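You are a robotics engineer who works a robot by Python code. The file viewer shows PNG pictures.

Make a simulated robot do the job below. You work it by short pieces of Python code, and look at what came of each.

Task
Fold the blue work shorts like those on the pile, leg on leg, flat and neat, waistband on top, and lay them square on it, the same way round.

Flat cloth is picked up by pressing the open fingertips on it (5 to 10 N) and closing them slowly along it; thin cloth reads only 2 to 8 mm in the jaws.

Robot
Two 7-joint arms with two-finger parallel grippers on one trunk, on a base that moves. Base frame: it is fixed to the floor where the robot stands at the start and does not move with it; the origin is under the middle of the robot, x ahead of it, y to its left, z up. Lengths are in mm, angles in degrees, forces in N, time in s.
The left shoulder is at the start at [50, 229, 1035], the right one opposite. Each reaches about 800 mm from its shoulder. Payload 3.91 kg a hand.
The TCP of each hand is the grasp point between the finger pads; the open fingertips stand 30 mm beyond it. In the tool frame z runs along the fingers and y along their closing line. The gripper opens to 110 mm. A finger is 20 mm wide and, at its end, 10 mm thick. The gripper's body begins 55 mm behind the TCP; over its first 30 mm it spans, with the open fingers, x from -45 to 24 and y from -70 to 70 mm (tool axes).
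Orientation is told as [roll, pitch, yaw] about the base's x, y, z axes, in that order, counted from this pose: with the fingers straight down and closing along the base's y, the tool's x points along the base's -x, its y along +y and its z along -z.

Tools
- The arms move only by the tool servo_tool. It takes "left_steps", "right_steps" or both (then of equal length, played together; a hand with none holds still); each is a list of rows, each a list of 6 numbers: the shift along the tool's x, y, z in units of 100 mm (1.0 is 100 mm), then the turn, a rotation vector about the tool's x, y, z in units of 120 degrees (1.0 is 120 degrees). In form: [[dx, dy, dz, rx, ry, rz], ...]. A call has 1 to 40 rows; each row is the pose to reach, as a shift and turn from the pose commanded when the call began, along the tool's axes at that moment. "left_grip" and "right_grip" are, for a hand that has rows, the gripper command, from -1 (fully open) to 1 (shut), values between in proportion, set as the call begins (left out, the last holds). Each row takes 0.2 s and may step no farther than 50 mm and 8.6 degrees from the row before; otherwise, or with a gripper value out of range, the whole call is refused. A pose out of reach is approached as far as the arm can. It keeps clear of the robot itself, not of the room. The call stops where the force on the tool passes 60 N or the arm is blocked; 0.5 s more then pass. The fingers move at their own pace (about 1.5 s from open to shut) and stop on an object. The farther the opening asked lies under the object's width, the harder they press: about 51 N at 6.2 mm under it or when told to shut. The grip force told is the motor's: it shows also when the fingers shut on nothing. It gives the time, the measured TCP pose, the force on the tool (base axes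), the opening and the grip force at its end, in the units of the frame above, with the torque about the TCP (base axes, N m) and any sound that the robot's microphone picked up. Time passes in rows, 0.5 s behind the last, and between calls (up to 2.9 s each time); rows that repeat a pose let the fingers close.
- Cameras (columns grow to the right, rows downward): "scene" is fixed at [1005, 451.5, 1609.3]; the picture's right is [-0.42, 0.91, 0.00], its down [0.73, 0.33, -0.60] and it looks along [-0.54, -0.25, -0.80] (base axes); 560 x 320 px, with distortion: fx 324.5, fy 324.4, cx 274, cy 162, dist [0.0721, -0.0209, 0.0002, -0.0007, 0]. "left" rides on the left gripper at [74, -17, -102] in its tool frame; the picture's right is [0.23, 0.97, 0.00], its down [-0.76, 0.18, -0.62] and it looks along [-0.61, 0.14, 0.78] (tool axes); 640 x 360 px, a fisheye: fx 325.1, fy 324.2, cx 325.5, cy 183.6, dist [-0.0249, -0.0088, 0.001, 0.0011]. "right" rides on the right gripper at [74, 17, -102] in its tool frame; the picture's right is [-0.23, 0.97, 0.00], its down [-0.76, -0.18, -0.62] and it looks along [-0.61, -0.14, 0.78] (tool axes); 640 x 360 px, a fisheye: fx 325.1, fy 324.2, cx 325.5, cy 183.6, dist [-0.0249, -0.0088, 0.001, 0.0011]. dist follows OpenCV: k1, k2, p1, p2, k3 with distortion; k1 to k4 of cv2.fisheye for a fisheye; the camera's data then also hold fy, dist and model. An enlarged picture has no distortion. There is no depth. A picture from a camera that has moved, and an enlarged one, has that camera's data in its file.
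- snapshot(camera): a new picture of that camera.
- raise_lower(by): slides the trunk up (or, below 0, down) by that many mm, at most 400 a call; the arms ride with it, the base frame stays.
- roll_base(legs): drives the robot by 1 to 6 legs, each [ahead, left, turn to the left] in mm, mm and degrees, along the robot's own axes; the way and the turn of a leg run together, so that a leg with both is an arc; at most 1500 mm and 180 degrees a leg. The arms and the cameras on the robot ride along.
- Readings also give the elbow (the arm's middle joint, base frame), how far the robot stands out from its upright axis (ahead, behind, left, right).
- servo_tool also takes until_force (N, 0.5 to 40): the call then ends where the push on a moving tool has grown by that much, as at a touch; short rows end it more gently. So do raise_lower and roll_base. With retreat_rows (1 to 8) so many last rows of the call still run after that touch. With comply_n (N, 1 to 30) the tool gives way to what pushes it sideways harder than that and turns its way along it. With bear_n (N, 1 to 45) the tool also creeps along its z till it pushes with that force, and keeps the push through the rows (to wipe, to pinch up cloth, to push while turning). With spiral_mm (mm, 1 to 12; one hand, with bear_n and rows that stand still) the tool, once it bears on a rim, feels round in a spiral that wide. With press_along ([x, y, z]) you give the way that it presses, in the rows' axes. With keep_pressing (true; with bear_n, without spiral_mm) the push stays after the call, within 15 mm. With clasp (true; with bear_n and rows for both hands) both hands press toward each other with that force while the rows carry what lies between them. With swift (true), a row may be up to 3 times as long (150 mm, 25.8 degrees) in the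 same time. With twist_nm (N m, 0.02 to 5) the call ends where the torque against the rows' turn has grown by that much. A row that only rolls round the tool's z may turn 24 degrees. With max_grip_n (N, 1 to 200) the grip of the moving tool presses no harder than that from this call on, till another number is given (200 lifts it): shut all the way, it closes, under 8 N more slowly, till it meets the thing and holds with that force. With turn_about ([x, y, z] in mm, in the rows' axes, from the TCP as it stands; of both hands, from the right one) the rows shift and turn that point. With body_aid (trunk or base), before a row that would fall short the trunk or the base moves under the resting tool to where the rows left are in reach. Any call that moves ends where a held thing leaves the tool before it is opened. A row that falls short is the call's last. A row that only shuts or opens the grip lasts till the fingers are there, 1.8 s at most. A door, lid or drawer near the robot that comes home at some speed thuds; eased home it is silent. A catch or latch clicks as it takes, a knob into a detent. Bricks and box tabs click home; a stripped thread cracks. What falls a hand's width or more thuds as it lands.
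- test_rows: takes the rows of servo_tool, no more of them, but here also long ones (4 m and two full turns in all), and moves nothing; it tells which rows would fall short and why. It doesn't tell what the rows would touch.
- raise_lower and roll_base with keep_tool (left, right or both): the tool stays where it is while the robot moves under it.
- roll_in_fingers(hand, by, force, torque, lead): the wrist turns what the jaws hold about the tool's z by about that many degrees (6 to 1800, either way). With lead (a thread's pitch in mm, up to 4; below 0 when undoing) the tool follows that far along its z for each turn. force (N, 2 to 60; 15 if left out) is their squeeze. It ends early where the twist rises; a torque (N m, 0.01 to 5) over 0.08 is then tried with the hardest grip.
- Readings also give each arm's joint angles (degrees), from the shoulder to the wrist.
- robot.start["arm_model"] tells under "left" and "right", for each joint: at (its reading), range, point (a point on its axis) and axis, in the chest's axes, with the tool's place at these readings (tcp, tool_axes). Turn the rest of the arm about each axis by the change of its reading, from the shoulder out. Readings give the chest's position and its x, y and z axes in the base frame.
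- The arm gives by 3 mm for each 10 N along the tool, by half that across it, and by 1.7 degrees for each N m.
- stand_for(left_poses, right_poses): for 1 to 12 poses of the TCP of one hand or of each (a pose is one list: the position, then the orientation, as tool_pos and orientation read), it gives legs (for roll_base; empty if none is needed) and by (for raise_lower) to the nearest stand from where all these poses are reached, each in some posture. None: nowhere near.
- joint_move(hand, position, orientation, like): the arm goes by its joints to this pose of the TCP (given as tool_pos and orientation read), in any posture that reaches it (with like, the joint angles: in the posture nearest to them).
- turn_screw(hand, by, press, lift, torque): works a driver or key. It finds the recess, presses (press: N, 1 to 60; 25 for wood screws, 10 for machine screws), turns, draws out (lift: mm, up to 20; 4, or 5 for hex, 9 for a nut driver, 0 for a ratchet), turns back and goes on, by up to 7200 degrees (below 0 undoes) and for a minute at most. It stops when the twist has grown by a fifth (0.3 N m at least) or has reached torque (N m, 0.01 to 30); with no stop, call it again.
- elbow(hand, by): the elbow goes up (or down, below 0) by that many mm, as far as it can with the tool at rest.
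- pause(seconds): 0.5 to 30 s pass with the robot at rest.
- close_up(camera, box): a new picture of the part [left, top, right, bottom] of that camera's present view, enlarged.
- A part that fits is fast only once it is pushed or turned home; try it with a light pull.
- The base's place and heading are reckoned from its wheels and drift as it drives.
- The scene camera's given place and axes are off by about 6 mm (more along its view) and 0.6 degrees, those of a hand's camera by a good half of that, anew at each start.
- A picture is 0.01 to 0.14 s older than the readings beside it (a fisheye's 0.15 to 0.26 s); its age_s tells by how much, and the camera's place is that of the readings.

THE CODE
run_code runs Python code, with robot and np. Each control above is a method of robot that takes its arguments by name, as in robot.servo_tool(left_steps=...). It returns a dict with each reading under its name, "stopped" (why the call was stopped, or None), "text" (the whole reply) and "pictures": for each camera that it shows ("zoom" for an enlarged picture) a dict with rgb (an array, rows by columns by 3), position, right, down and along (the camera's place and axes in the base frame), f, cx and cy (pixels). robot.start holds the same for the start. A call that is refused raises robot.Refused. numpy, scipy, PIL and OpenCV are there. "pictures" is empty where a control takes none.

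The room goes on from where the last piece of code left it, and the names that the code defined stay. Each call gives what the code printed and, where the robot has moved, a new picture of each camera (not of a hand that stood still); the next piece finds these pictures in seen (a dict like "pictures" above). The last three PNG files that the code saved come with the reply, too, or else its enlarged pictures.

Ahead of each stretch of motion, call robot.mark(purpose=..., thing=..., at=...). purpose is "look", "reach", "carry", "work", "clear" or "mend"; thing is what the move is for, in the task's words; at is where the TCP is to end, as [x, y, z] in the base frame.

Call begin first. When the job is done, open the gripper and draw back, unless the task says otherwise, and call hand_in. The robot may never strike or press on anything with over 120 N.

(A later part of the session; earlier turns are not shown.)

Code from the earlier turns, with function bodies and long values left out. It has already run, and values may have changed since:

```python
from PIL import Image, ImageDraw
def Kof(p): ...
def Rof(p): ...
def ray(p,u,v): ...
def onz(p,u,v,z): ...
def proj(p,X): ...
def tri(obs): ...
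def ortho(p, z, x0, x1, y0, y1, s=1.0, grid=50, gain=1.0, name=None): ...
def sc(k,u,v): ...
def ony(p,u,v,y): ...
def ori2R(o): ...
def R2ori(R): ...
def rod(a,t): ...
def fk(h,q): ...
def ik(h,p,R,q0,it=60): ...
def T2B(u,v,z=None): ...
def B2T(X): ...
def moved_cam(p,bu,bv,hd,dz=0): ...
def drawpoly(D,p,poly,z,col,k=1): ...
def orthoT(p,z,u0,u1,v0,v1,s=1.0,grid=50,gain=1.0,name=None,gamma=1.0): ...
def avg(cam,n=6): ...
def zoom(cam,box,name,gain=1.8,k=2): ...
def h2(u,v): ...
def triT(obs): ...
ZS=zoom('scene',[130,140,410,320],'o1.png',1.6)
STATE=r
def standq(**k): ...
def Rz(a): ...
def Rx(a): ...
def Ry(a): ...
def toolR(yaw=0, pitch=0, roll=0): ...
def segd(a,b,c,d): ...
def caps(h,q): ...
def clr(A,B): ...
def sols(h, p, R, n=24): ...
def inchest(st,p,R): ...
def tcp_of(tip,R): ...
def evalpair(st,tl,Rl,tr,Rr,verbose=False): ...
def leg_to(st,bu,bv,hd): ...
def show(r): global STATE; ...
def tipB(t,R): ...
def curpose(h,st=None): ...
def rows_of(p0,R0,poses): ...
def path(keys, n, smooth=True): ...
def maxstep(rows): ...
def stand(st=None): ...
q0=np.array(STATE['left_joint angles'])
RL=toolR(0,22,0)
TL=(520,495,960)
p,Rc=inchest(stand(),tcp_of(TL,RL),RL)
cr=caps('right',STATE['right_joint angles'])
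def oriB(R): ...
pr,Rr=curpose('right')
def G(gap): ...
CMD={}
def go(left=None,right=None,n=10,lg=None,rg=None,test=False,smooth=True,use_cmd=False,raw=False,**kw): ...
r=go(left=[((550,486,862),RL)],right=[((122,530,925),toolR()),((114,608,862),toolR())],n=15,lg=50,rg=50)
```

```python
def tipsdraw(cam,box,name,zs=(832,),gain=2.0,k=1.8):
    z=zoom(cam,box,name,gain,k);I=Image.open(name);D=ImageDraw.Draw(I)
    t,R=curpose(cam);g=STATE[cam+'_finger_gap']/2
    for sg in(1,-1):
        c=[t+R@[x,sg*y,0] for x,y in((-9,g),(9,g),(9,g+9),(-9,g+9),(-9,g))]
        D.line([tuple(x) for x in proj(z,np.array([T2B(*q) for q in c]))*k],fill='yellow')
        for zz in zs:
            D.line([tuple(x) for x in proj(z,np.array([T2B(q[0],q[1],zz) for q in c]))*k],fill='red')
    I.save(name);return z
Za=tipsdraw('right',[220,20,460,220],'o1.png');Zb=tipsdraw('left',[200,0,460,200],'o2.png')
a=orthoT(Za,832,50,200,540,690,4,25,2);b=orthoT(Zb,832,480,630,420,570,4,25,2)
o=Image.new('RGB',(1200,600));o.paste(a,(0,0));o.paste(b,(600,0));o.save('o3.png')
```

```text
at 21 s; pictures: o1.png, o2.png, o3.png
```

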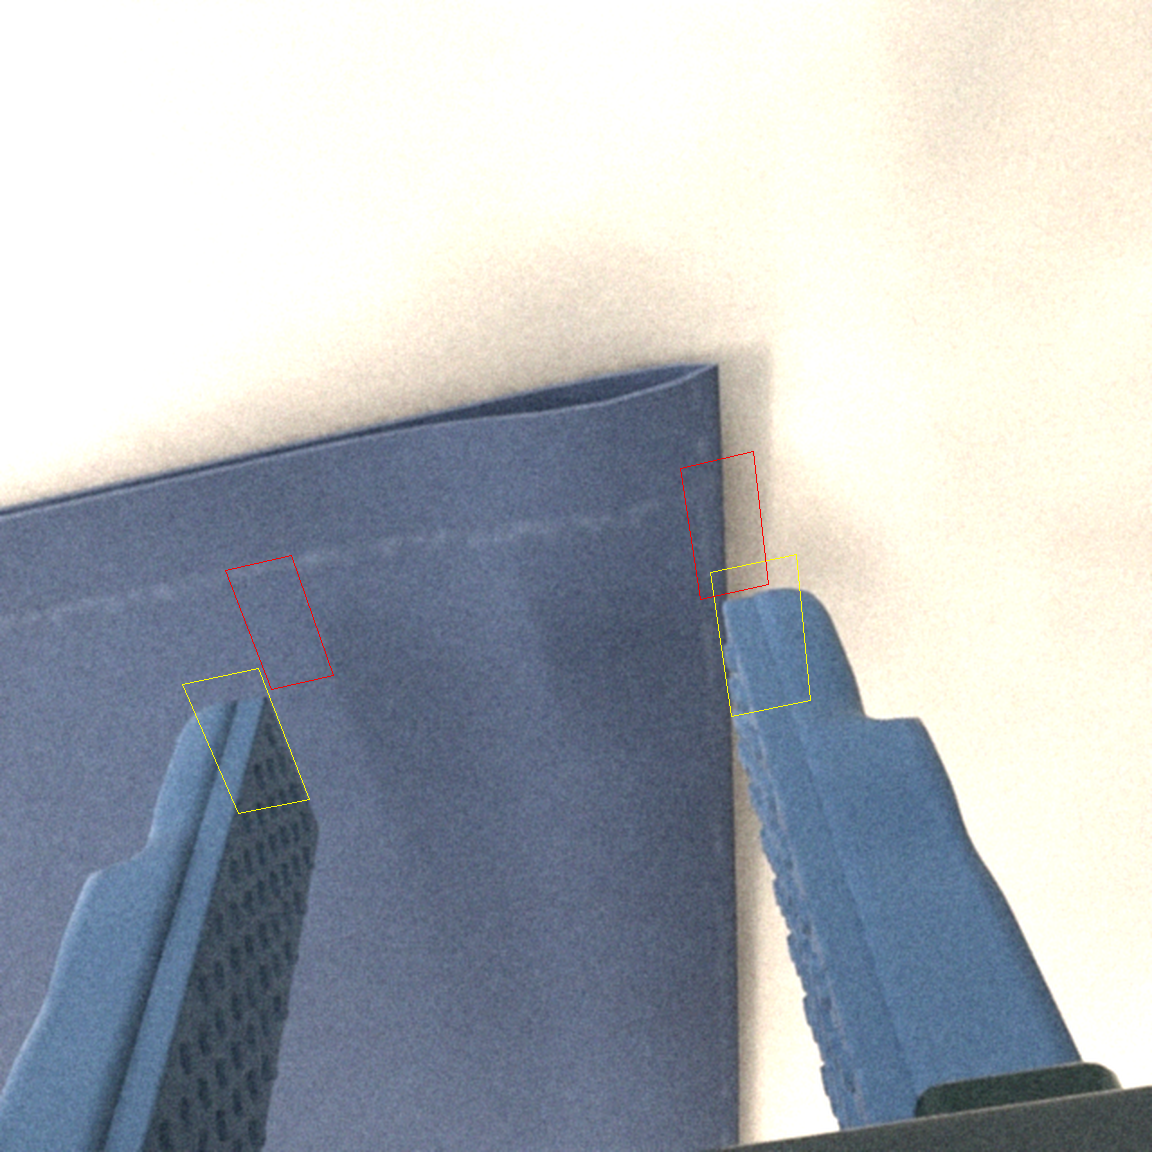

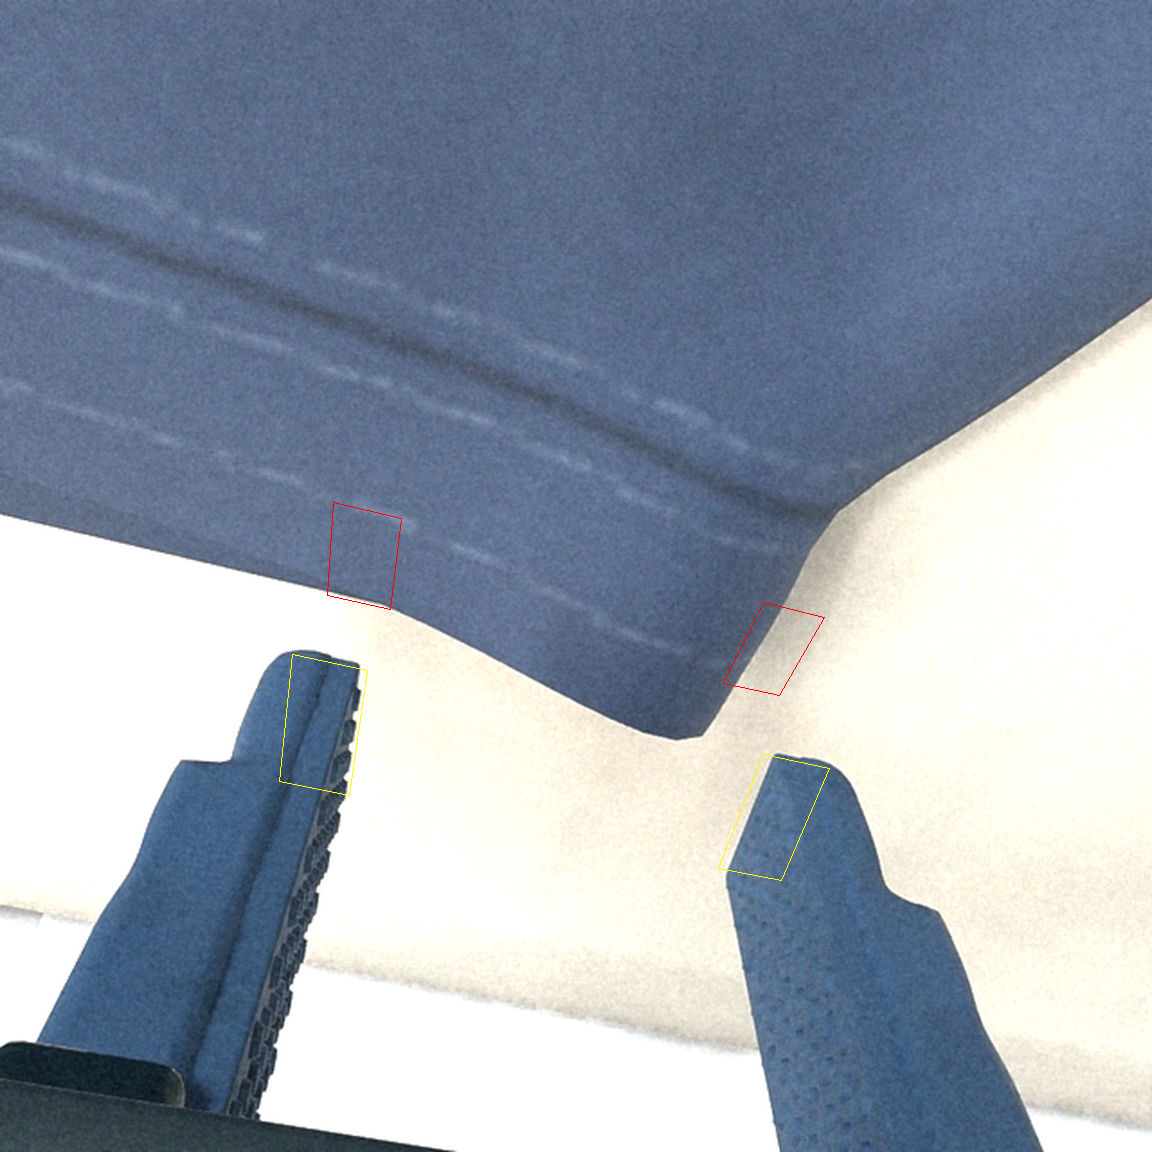

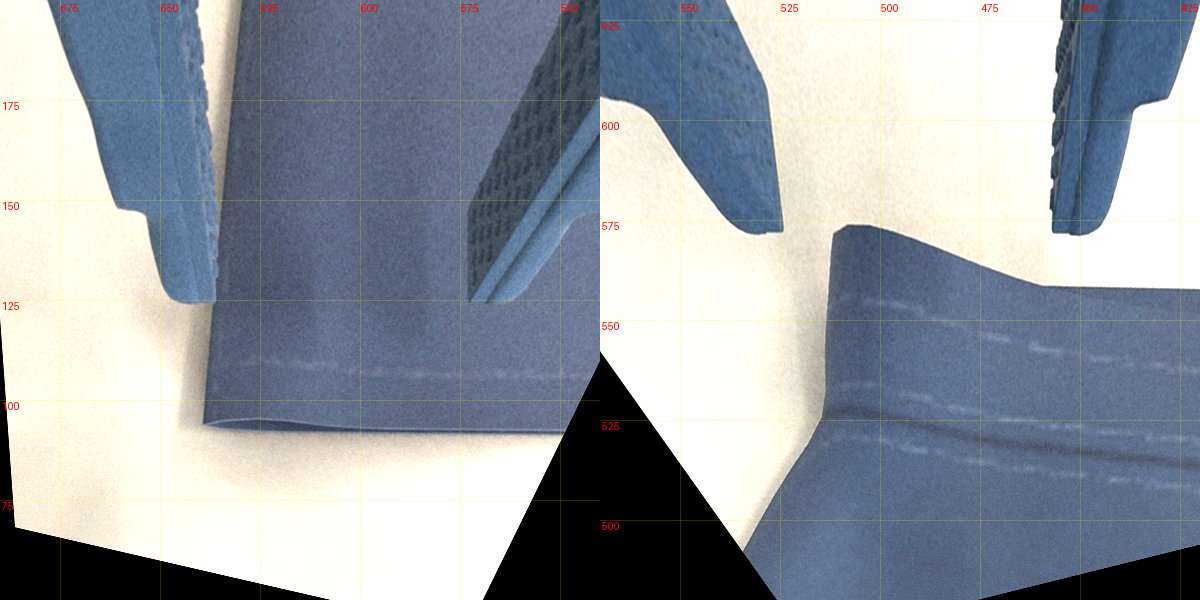

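```python
r=go(left=[((543,479,843),RL)],right=[((114,604,839),toolR())],n=3)
still=[[0]*6]*6
r=robot.servo_tool(left_steps=still,right_steps=still,bear_n=8);show(r)
```

```text
left maxstep (np.float64(8.9), np.float64(0.1))
right maxstep (np.float64(9.4), np.float64(0.1))
t 21.7 stopped None
left tip [542.6 479.1 842.8] z [ 0.38 -0.   -0.93] y [ 0.  1. -0.] F [-0.1  0.3 -0.4] gap 50.4 gf 0.1 q [85, 31, -110, 57, 76, -59, 70]
right tip [113.7 603.9 839.1] z [ 0. -0. -1.] y [ 0.  1. -0.] F [ 0.3 -0.2 -0.1] gap 50.4 gf 0.1 q [83, -22, -109, 89, -97, 74, -101]
base [-177.  586.] -34.7 chest z 1185.4
  > left joints allow a turn about the tool's z of: [240.0, -100.0]
  > right joints allow a turn about the tool's z of: [290.0, -70.0]
  > stops so far: 1
t 23.3 stopped None
left tip [549.4 479.  825. ] z [ 0.38 -0.   -0.93] y [ 0.  1. -0.] F [-1.6 -0.3  2.5] gap 50.4 gf 0.0 q [82, 29, -109, 52, 77, -57, 67]
right tip [113.  603.8 823.5] z [ 0. -0. -1.] y [ 0.  1. -0.] F [ 0.7 -0.   2.2] gap 50.4 gf 0.1 q [81, -23, -111, 88, -98, 72, -101]
base [-177.  586.] -34.7 chest z 1185.7
  > left joints allow a turn about the tool's z of: [240.0, -110.0]
  > right joints allow a turn about the tool's z of: [290.0, -70.0]
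  > stops so far: 1
at 23 s; pictures: scene, right, left
```

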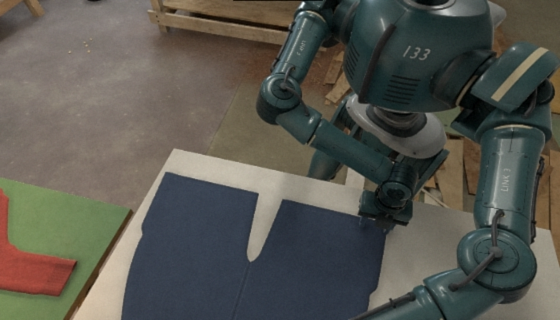

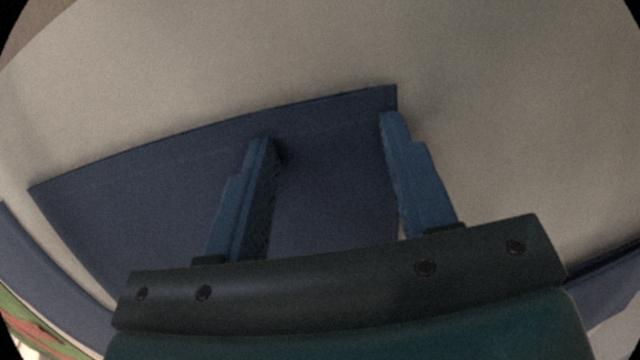

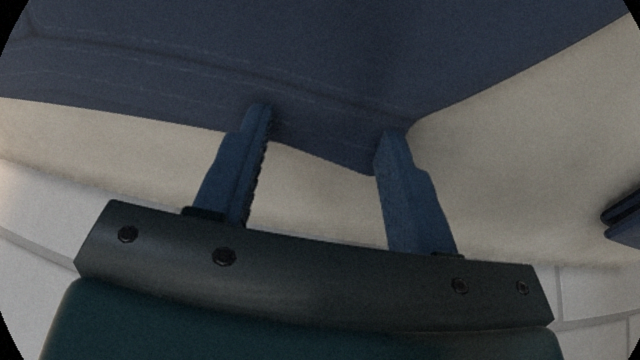

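```python
robot.mark(purpose='work',thing='pinch the outer seam of the blue work shorts',at=tipB((113,604,822),toolR()).tolist())
def shift_rows(h,d,n):
    R=curpose(h)[1];return [[*map(float,R.T@np.array(d,float)*(i+1)/n/100),0,0,0] for i in range(n)]
r=robot.servo_tool(left_steps=shift_rows('left',(0,0,-2.2),1),right_steps=shift_rows('right',(0,0,-1.8),1));show(r)
Za=zoom('right',[220,40,460,220],'o1.png',2.2,1.6);Zb=zoom('left',[200,40,460,220],'o2.png',2.2,1.6)
```

```text
t 23.8 stopped None
left tip [549.2 479.  824.8] z [ 0.38 -0.   -0.92] y [0. 1. 0.] F [-1.   0.4  4.6] gap 50.4 gf 0.3 q [82, 29, -109, 52, 77, -57, 67]
right tip [113.1 604.  823.1] z [ 0. -0. -1.] y [ 0.  1. -0.] F [ 0.5 -1.1  7.1] gap 50.4 gf 0.4 q [80, -22, -110, 88, -99, 74, -101]
base [-177.  586.] -34.7 chest z 1185.4
  > left joints allow a turn about the tool's z of: [240.0, -110.0]
  > right joints allow a turn about the tool's z of: [290.0, -70.0]
  > stops so far: 1
at 24 s; pictures: scene, o1.png, o2.png
```

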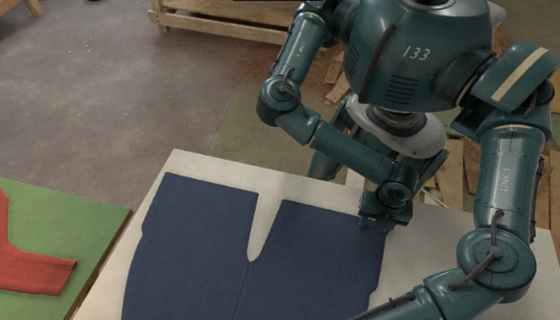

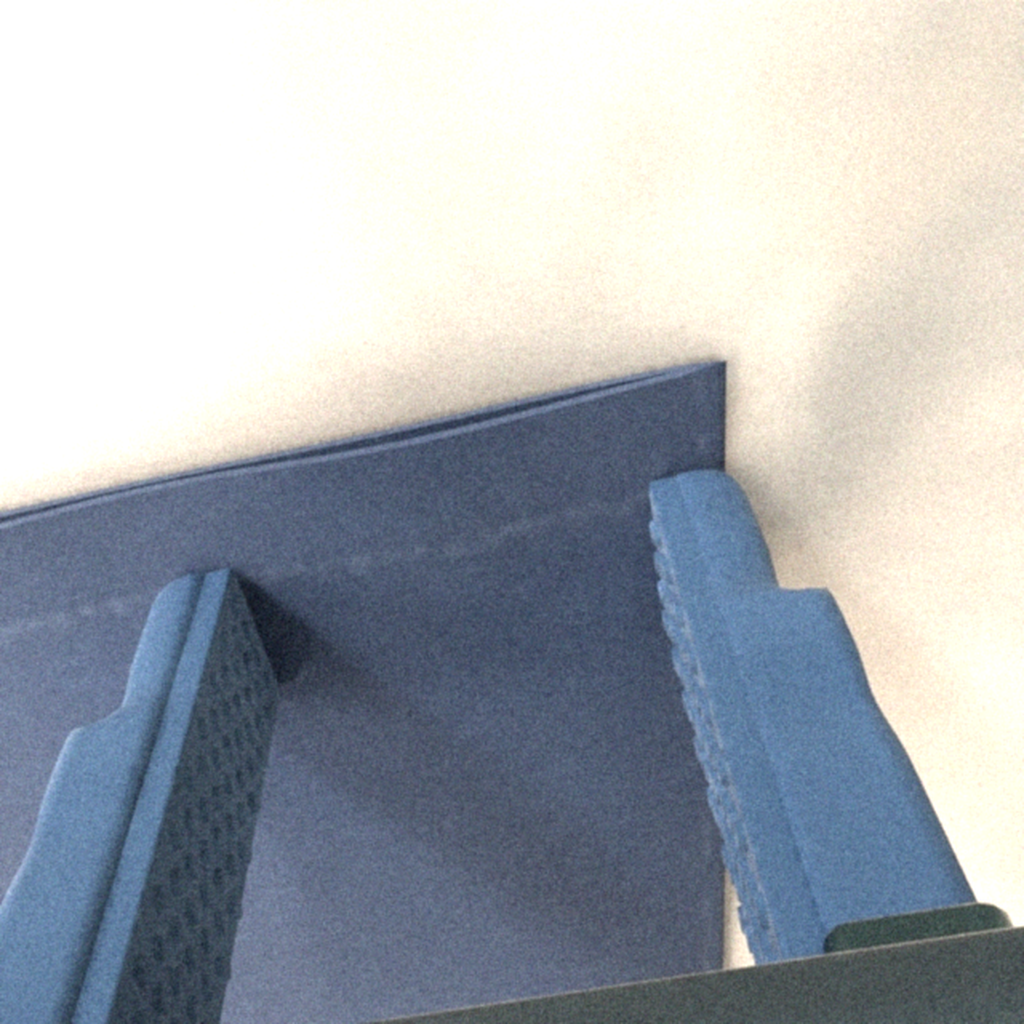

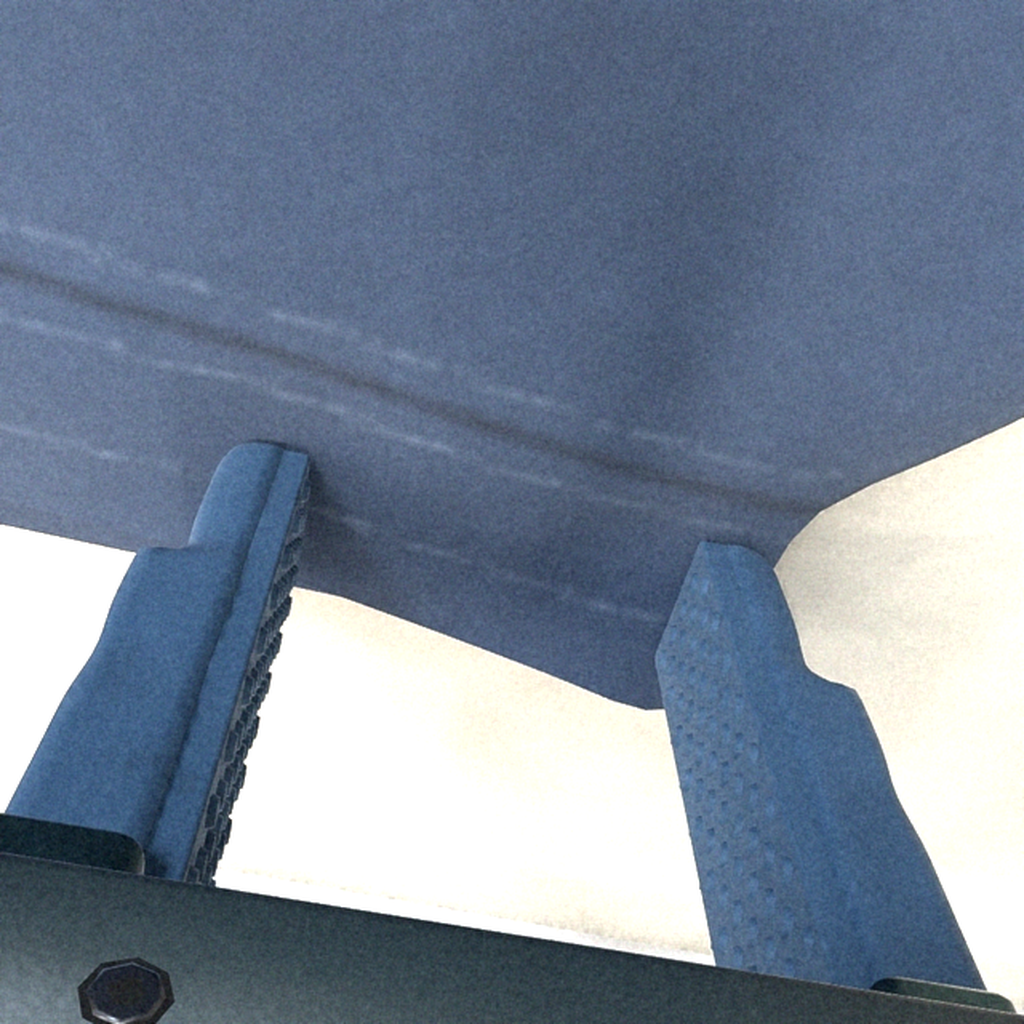

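```python
def hold(rows,k): return rows+[rows[-1]]*k
r=robot.servo_tool(left_steps=hold(shift_rows('left',(0,-10,-0.8),3),3),right_steps=hold(shift_rows('right',(0,-10,0),3),3),left_grip=1,right_grip=1);show(r)
Za=zoom('right',[220,20,460,220],'o1.png',2.2,1.6);Zb=zoom('left',[200,20,460,220],'o2.png',2.2,1.6)
```

```text
t 25.3 stopped None
left tip [549.  467.5 825.1] z [ 0.38 -0.   -0.92] y [0. 1. 0.] F [-1.7 -0.   5.5] gap 5.1 gf 16.5 q [82, 27, -109, 49, 77, -57, 66]
right tip [114.1 593.3 824. ] z [ 0.01 -0.01 -1.  ] y [ 0.    1.   -0.01] F [ 0.1 -2.9  9.3] gap 4.4 gf 22.5 q [78, -20, -108, 89, -102, 77, -102]
base [-177.  586.] -34.7 chest z 1185.3
  > left joints allow a turn about the tool's z of: [240.0, -110.0]
  > right joints allow a turn about the tool's z of: [300.0, -70.0]
  > stops so far: 1
at 25 s; pictures: scene, right, left, o1.png, o2.png
```

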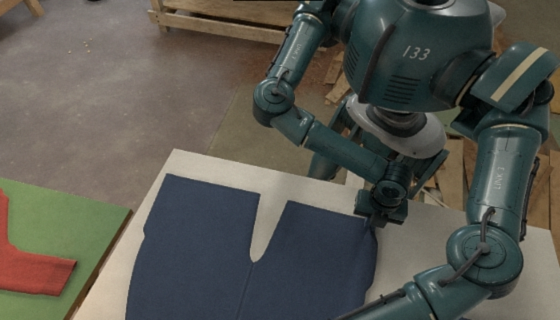

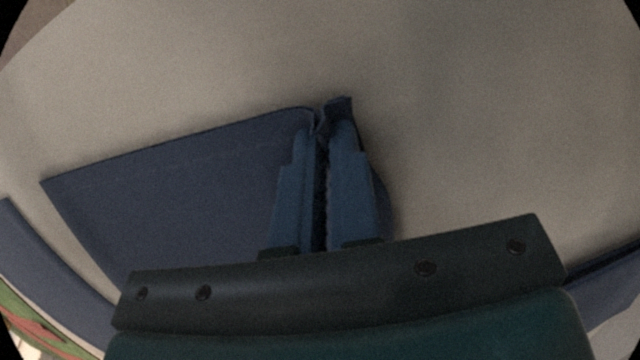

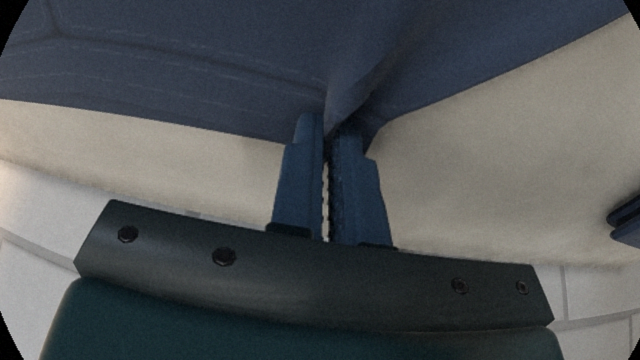

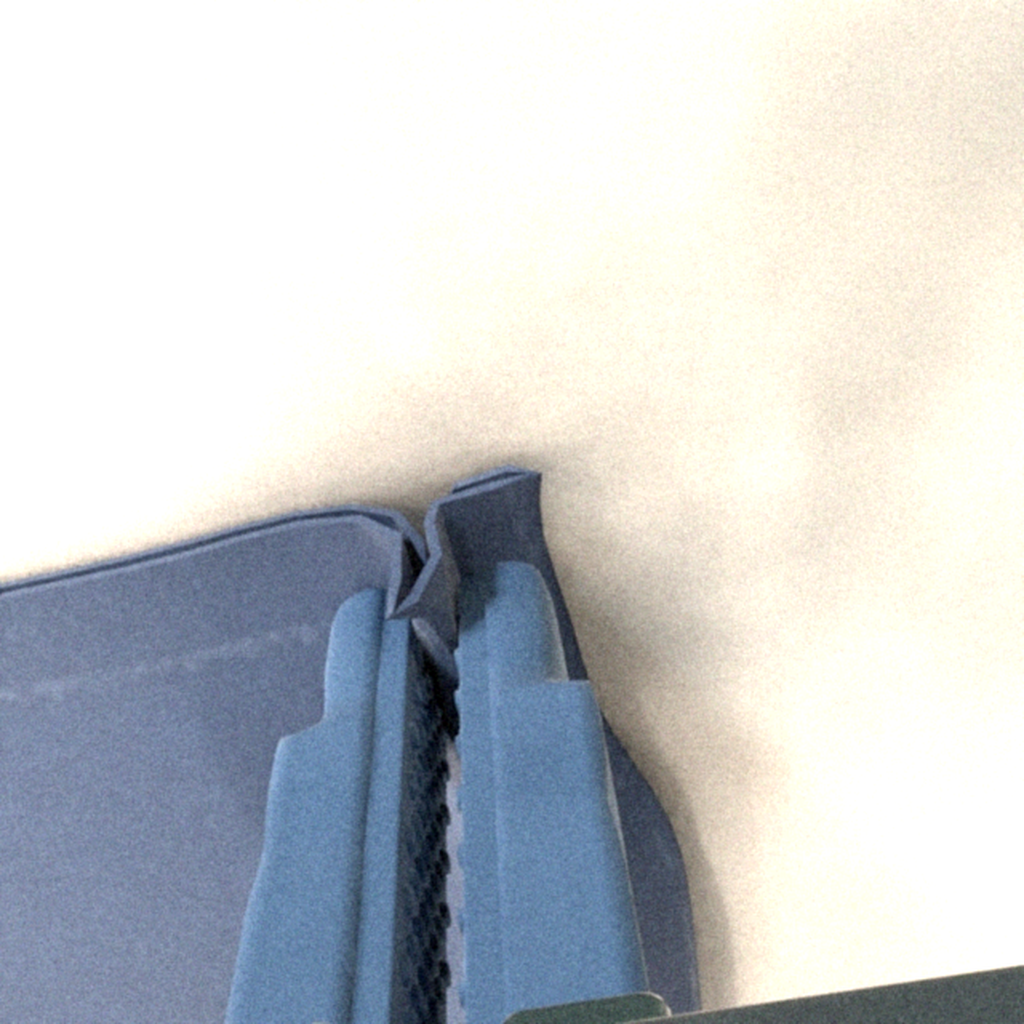

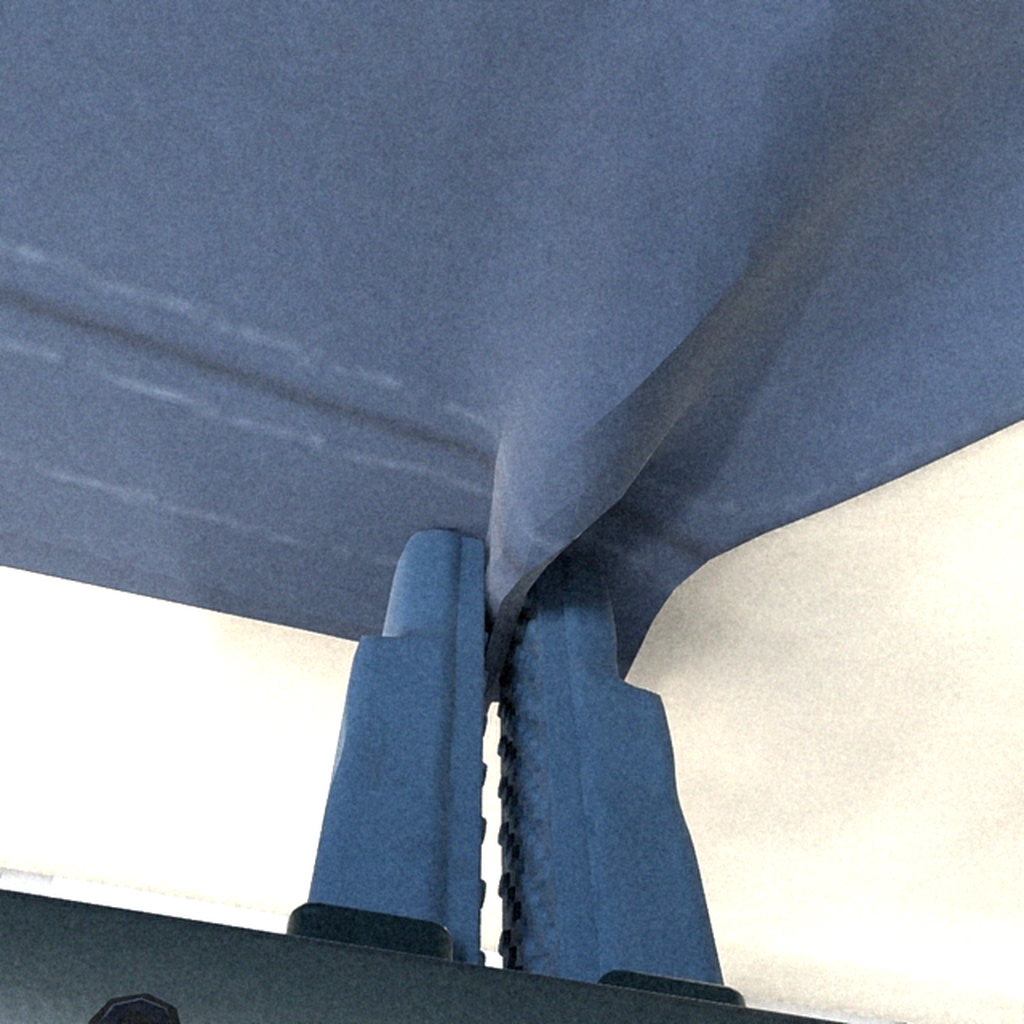

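```python
ZS3=robot.close_up(camera='scene',box=[130,140,410,320])['pictures']['zoom']
a=orthoT(ZS,826,40,480,-20,700,1.6,50,1.6);b=orthoT(ZS3,826,40,480,-20,700,1.6,50,1.6)
Image.merge('RGB',(a.split()[0],b.split()[1],b.split()[2])).save('o1.png')
Zc=robot.close_up(camera='left',box=[0,0,330,200])['pictures']['zoom']
orthoT(Zc,826,380,630,100,560,2.5,25,2,'o2.png')
```

```text
at 25 s; pictures: o1.png, o2.png
```

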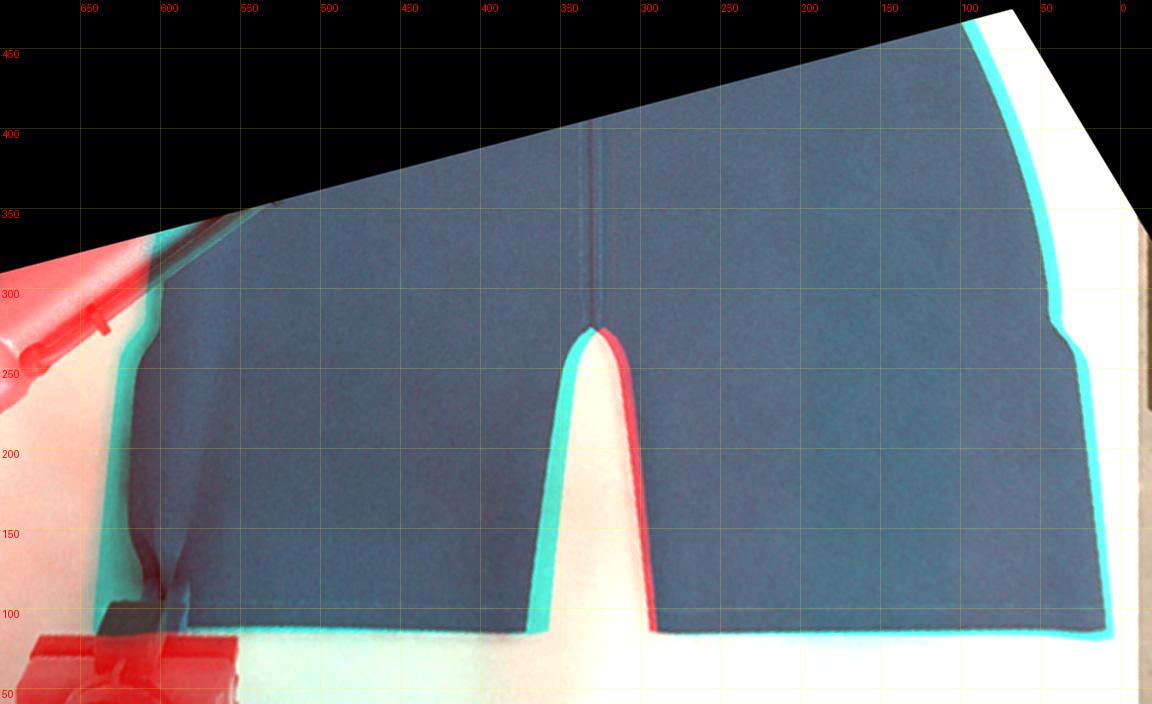

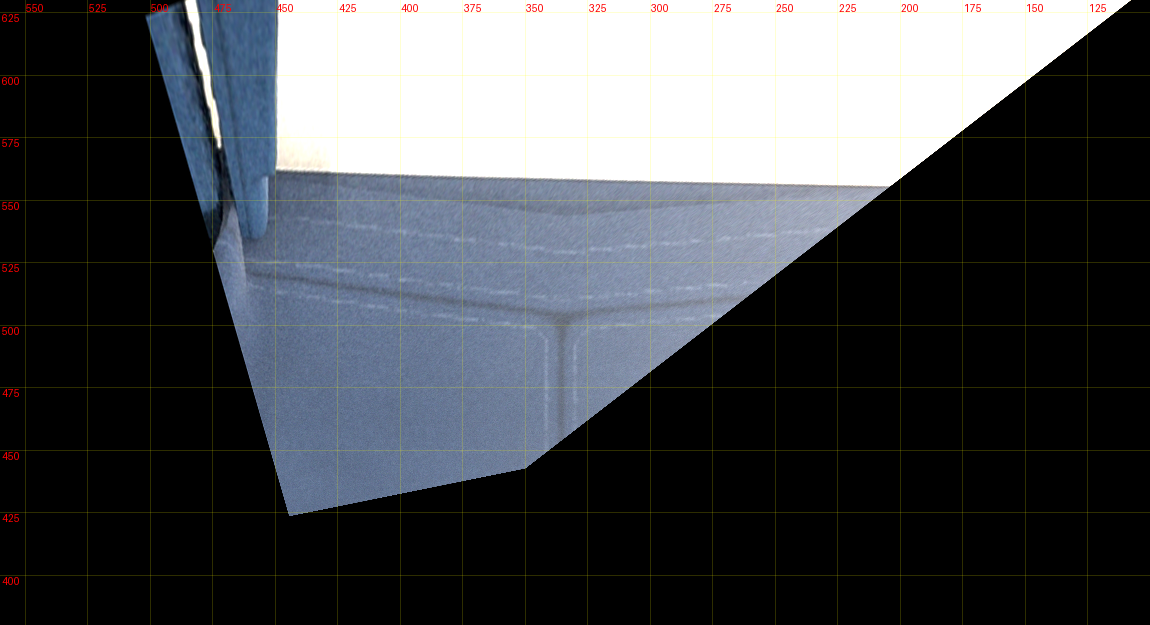

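```python
VC=335.
def arc(R,phi,p=1.35):
    a=np.radians(phi);c,s=np.cos(a),np.sin(a);rr=R/(abs(c)**p+abs(s)**p)**(1/p)*(1-0.06*s**8);return rr*c,rr*s
def ease(n,w=0.6):
    t=np.arange(1,n+1)/n;return (1-w)*t+w*(3*t**2-2*t**3)
Lp=[];Rp=[]
for t in ease(15):
    ph=86*t
    x,z=arc(132,ph);Lp.append(((549,VC+x,825+z+3*min(1,ph/10)),toolR(0,22+13*t,0)))
    x,z=arc(258-6*t,ph);Rp.append(((114,VC+x,824+z+3*min(1,ph/10)),toolR(0,0,15*t*t)))
print(Lp[-1][0],Rp[-1][0])
robot.mark(purpose='work',thing='fold the blue work shorts leg on leg',at=tipB((114,82,832),toolR(0,0,35)).tolist())
r=go(left=Lp,right=Rp,raw=True)
```

```text
(549, np.float64(343.5140255620639), np.float64(949.7562380641904)) (114, np.float64(351.25404880030385), np.float64(1059.4437272134544))
left maxstep (np.float64(14.4), np.float64(1.1))
right maxstep (np.float64(28.6), np.float64(1.7))
t 28.6 stopped None
left tip [550.1 345.1 945.9] z [ 0.56  0.   -0.83] y [-0.01  1.    0.  ] F [-1.7 -0.  -0.8] gap 4.2 gf 51.6 q [90, 8, -108, 35, 72, -65, 71]
right tip [ 114.5  349.7 1054.3] z [-0.01  0.27 -0.96] y [0.01 0.96 0.27] F [ 1.7  0.3 -1.1] gap 3.7 gf 51.2 q [92, 28, -77, 106, -73, 92, -135]
base [-177.  586.] -34.7 chest z 1185.6
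  > left joints allow a turn about the tool's z of: [240.0, -100.0]
  > right joints allow a turn about the tool's z of: [350.0, -40.0]
  > stops so far: 1
at 29 s; pictures: scene, right, left
```

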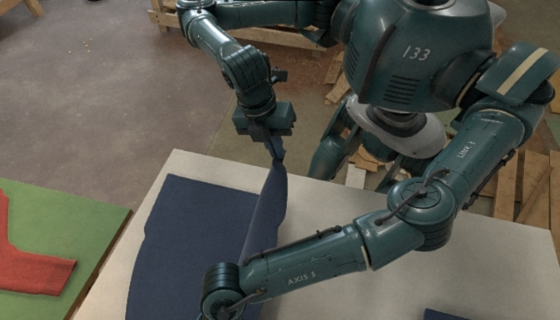

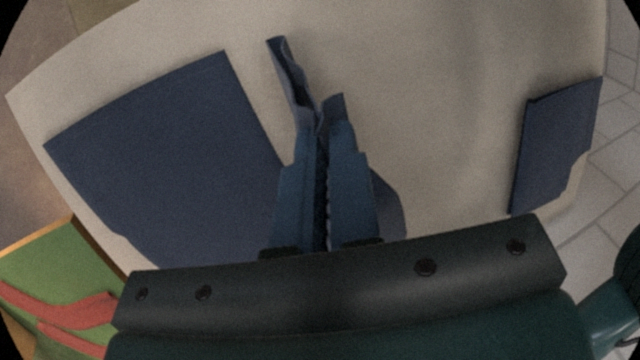

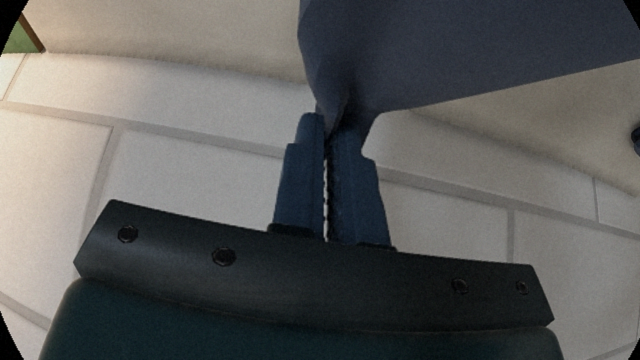

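```python
pl,Rl=curpose('left');pr,Rr=curpose('right')
for B in [(-165,380,-40,1185),(-165,350,-40,1185),(-165,350,-36,1185),(-155,365,-42,1185),(-165,320,-36,1185)]:
    print(B,'switch',evalpair(B,pl,Rl,pr,Rr),'end',evalpair(B,(549,203,833),toolR(0,35,25),(114,82,833),toolR(0,0,35)),'clear',evalpair(B,(549,140,835),toolR(0,35,12),(114,20,835),toolR(0,0,20)))
zoom('scene',[200,110,340,320],'o1.png',1.7,2.4)
Za=zoom('right',[220,20,460,220],'o2.png',2.2,1.6)
```

```text
(-165, 380, -40, 1185) switch ((80, 65, 27), 447, 416) end ((206, 65, 46), 596, 476) clear (None, 608, 472)
(-165, 350, -40, 1185) switch ((54, 65, 27), 436, 425) end ((209, 85, 46), 576, 463) clear ((211, 85, 46), 587, 458)
(-165, 350, -36, 1185) switch ((69, 65, 27), 450, 414) end ((205, 65, 46), 591, 448) clear ((203, 65, 46), 603, 443)
(-155, 365, -42, 1185) switch ((53, 65, 27), 425, 416) end ((210, 85, 46), 571, 469) clear ((212, 85, 46), 583, 464)
(-165, 320, -36, 1185) switch ((39, 65, 46), 440, 427) end ((208, 85, 46), 573, 437) clear ((209, 85, 46), 583, 431)
at 30 s; pictures: o1.png, o2.png
```

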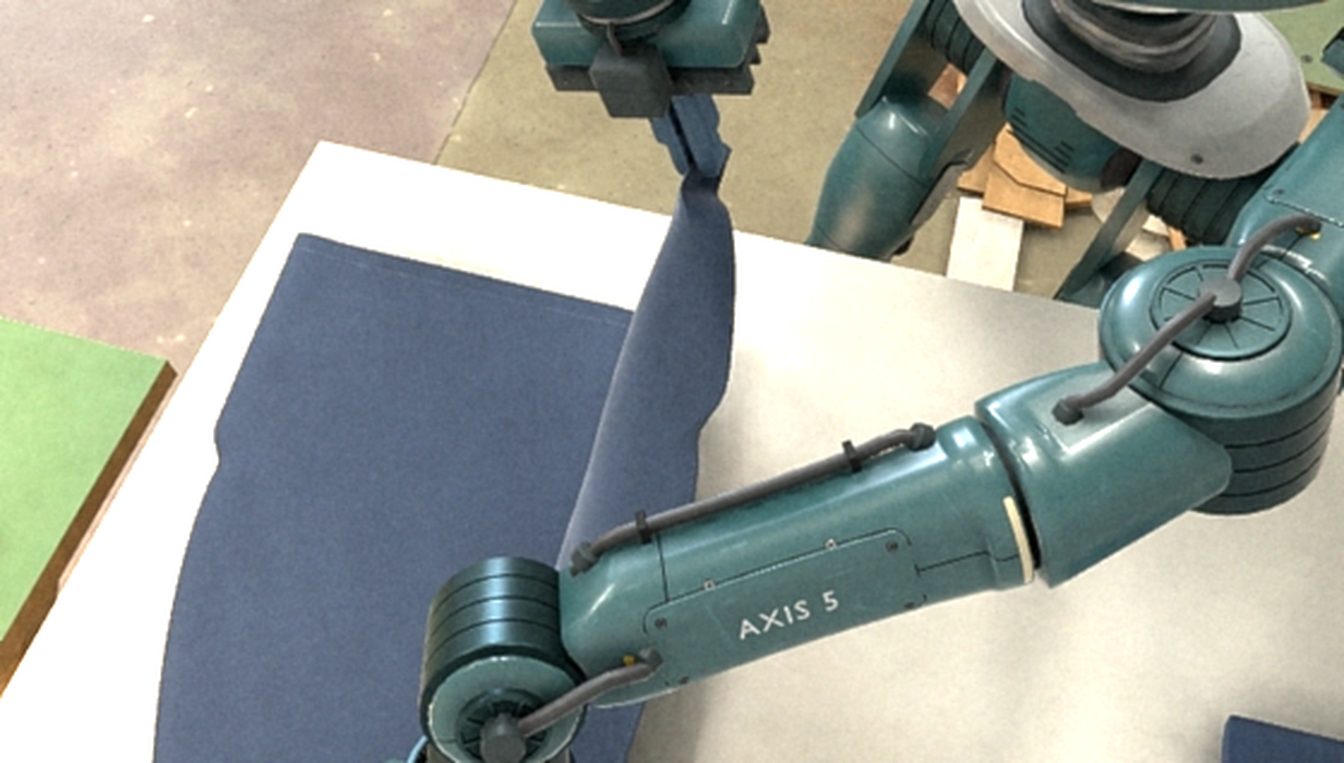

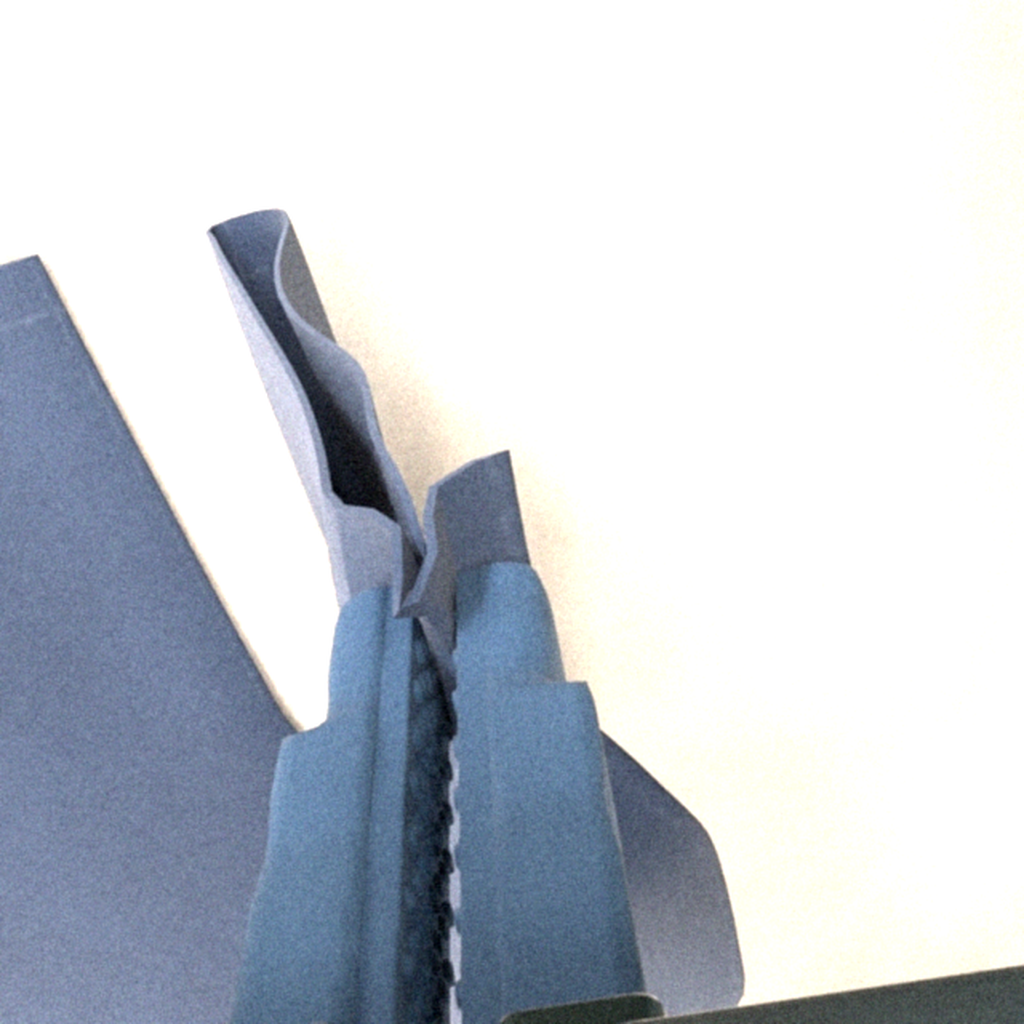

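```python
lg=leg_to(STATE,-167,350,-39);print(lg)
r=robot.roll_base(legs=[lg],keep_tool='both');show(r)
```

```text
[149.21465036831268, -183.00648703246176, -4.300000000000001]
t 33.6 stopped stopped in leg 1: the robot was blocked (the scanner: something stands in the base's way); the commanded pose is now the measured one
left tip [550.1 344.8 946.3] z [ 0.56  0.   -0.83] y [-0.01  1.   -0.  ] F [-1.3  0.1 -0.4] gap 4.2 gf 51.3 q [92, 19, -109, 52, 69, -66, 78]
right tip [ 114.7  350.3 1054.1] z [ 0.    0.26 -0.96] y [0.01 0.96 0.26] F [ 1.3  0.3 -1. ] gap 3.7 gf 51.3 q [92, 24, -78, 108, -74, 90, -129]
base [-171.  559.] -35.6 chest z 1185.6
  > stops so far: 2
  > stopped in leg 1: the robot was blocked (the scanner: something stands in the base's way); the commanded pose is now the measured one
at 34 s; pictures: scene
```

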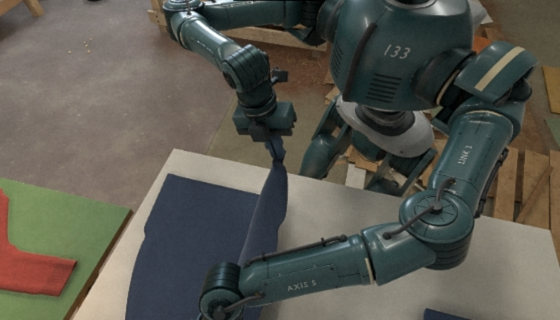

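```python
pl,Rl=curpose('left');pr,Rr=curpose('right')
for B in [(-182,350,-34,1185),(-182,320,-34,1185),(-182,300,-33,1185),(-175,300,-28,1185)]:
    print(B,'switch',evalpair(B,pl,Rl,pr,Rr),'end',evalpair(B,(549,203,833),toolR(0,40,25),(114,82,833),toolR(0,0,35)),'clear',evalpair(B,(549,140,835),toolR(0,40,10),(114,20,835),toolR(0,0,20)))
z=zoom('scene',[290,90,460,230],'o1.png',1.7,2.4)
I=Image.open('o1.png');D=ImageDraw.Draw(I)
cp=np.array(STATE['chest position']);ca=np.array(STATE['chest axes'])
for dz,col in ((-250,'red'),(-350,'yellow'),(-450,'cyan')):
    pts=[cp+ca.T@np.array([x,y,dz]) for x,y in((-100,-200),(100,-200),(100,200),(-100,200),(-100,-200),(0,-200),(0,200))]
    D.line([tuple(x) for x in proj(z,np.array(pts))*2.4],fill=col,width=1)
I.save('o1.png')
```

```text
(-182, 350, -34, 1185) switch ((81, 85, 27), 473, 423) end ((185, 65, 46), 601, 455) clear (None, 609, 449)
(-182, 320, -34, 1185) switch ((53, 65, 46), 463, 435) end ((192, 65, 46), 582, 444) clear ((195, 85, 46), 590, 438)
(-182, 300, -33, 1185) switch ((38, 65, 46), 461, 442) end ((192, 85, 46), 574, 434) clear ((195, 104, 46), 581, 427)
(-175, 300, -28, 1185) switch ((53, 65, 27), 472, 423) end ((187, 65, 46), 588, 410) clear ((190, 65, 46), 596, 402)
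at 34 s; pictures: o1.png
```

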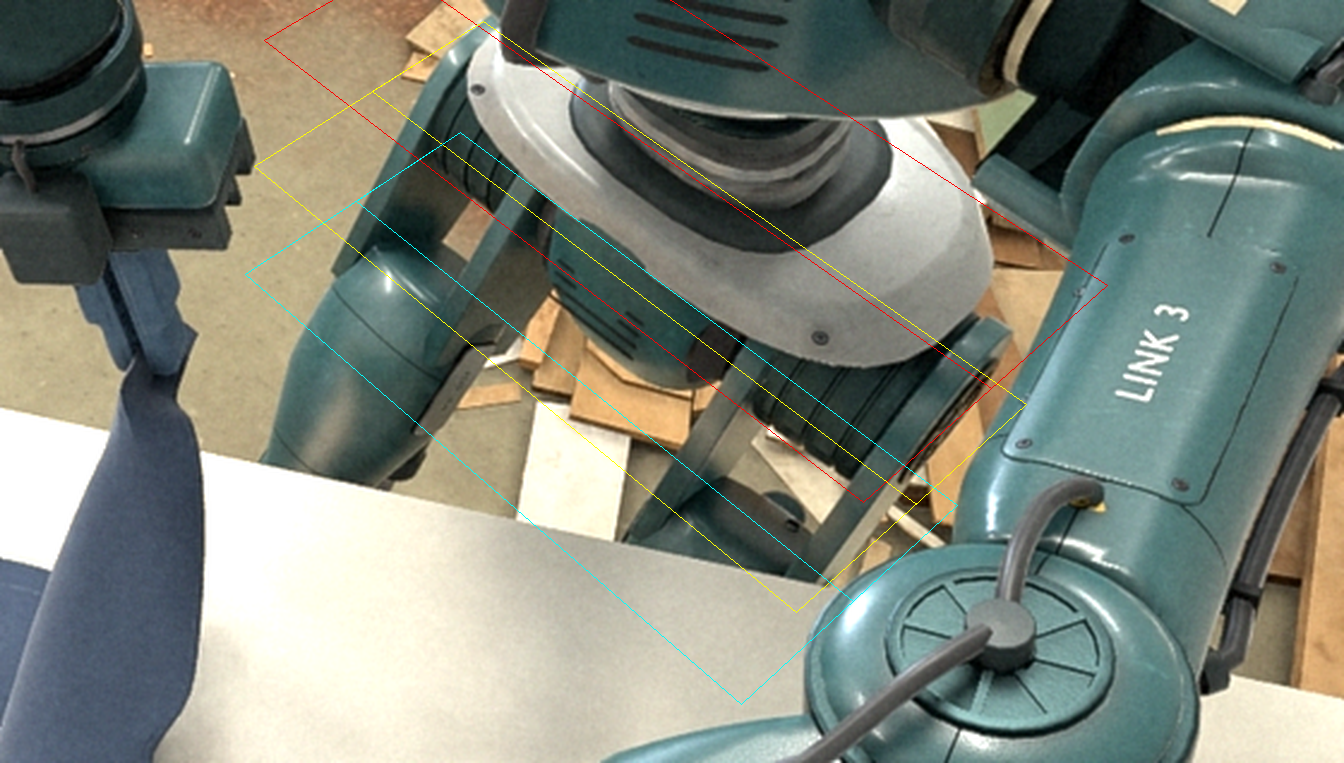

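```python
lg=leg_to(STATE,-184,322,-33.5);print(lg)
r=robot.roll_base(legs=[lg],keep_tool='both');show(r)
```

```text
[123.45576604838088, -202.68498930213096, 2.1000000000000014]
t 39.1 stopped None
left tip [550.  343.7 946.5] z [ 0.56 -0.   -0.83] y [ 0.  1. -0.] F [-1.8 -0.2 -0.6] gap 4.2 gf 51.1 q [100, 57, -114, 87, 62, -61, 75]
right tip [ 115.2  351.  1054.5] z [ 0.    0.26 -0.96] y [0.01 0.96 0.26] F [ 1.2 -0.  -0.8] gap 3.7 gf 51.1 q [97, -12, -80, 96, -79, 83, -104]
base [-186.  320.] -33.6 chest z 1184.7
  > stops so far: 2
at 39 s; pictures: scene
```

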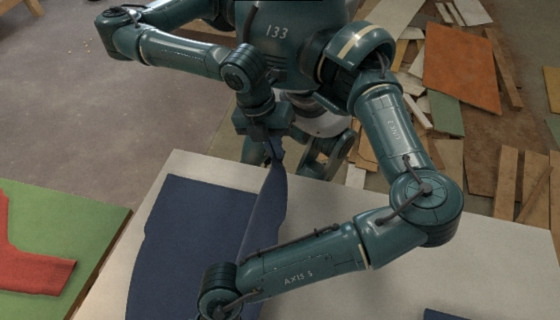

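```python
Zr=robot.close_up(camera='right',box=[20,20,340,260])['pictures']['zoom']
orthoT(Zr,825,0,400,-30,420,2.5,25,1.8,'o1.png')
Zl=robot.close_up(camera='left',box=[0,0,330,160])['pictures']['zoom']
orthoT(Zl,825,400,700,0,420,2.5,25,1.8,'o2.png')
```

```text
at 40 s; pictures: o1.png, o2.png
```

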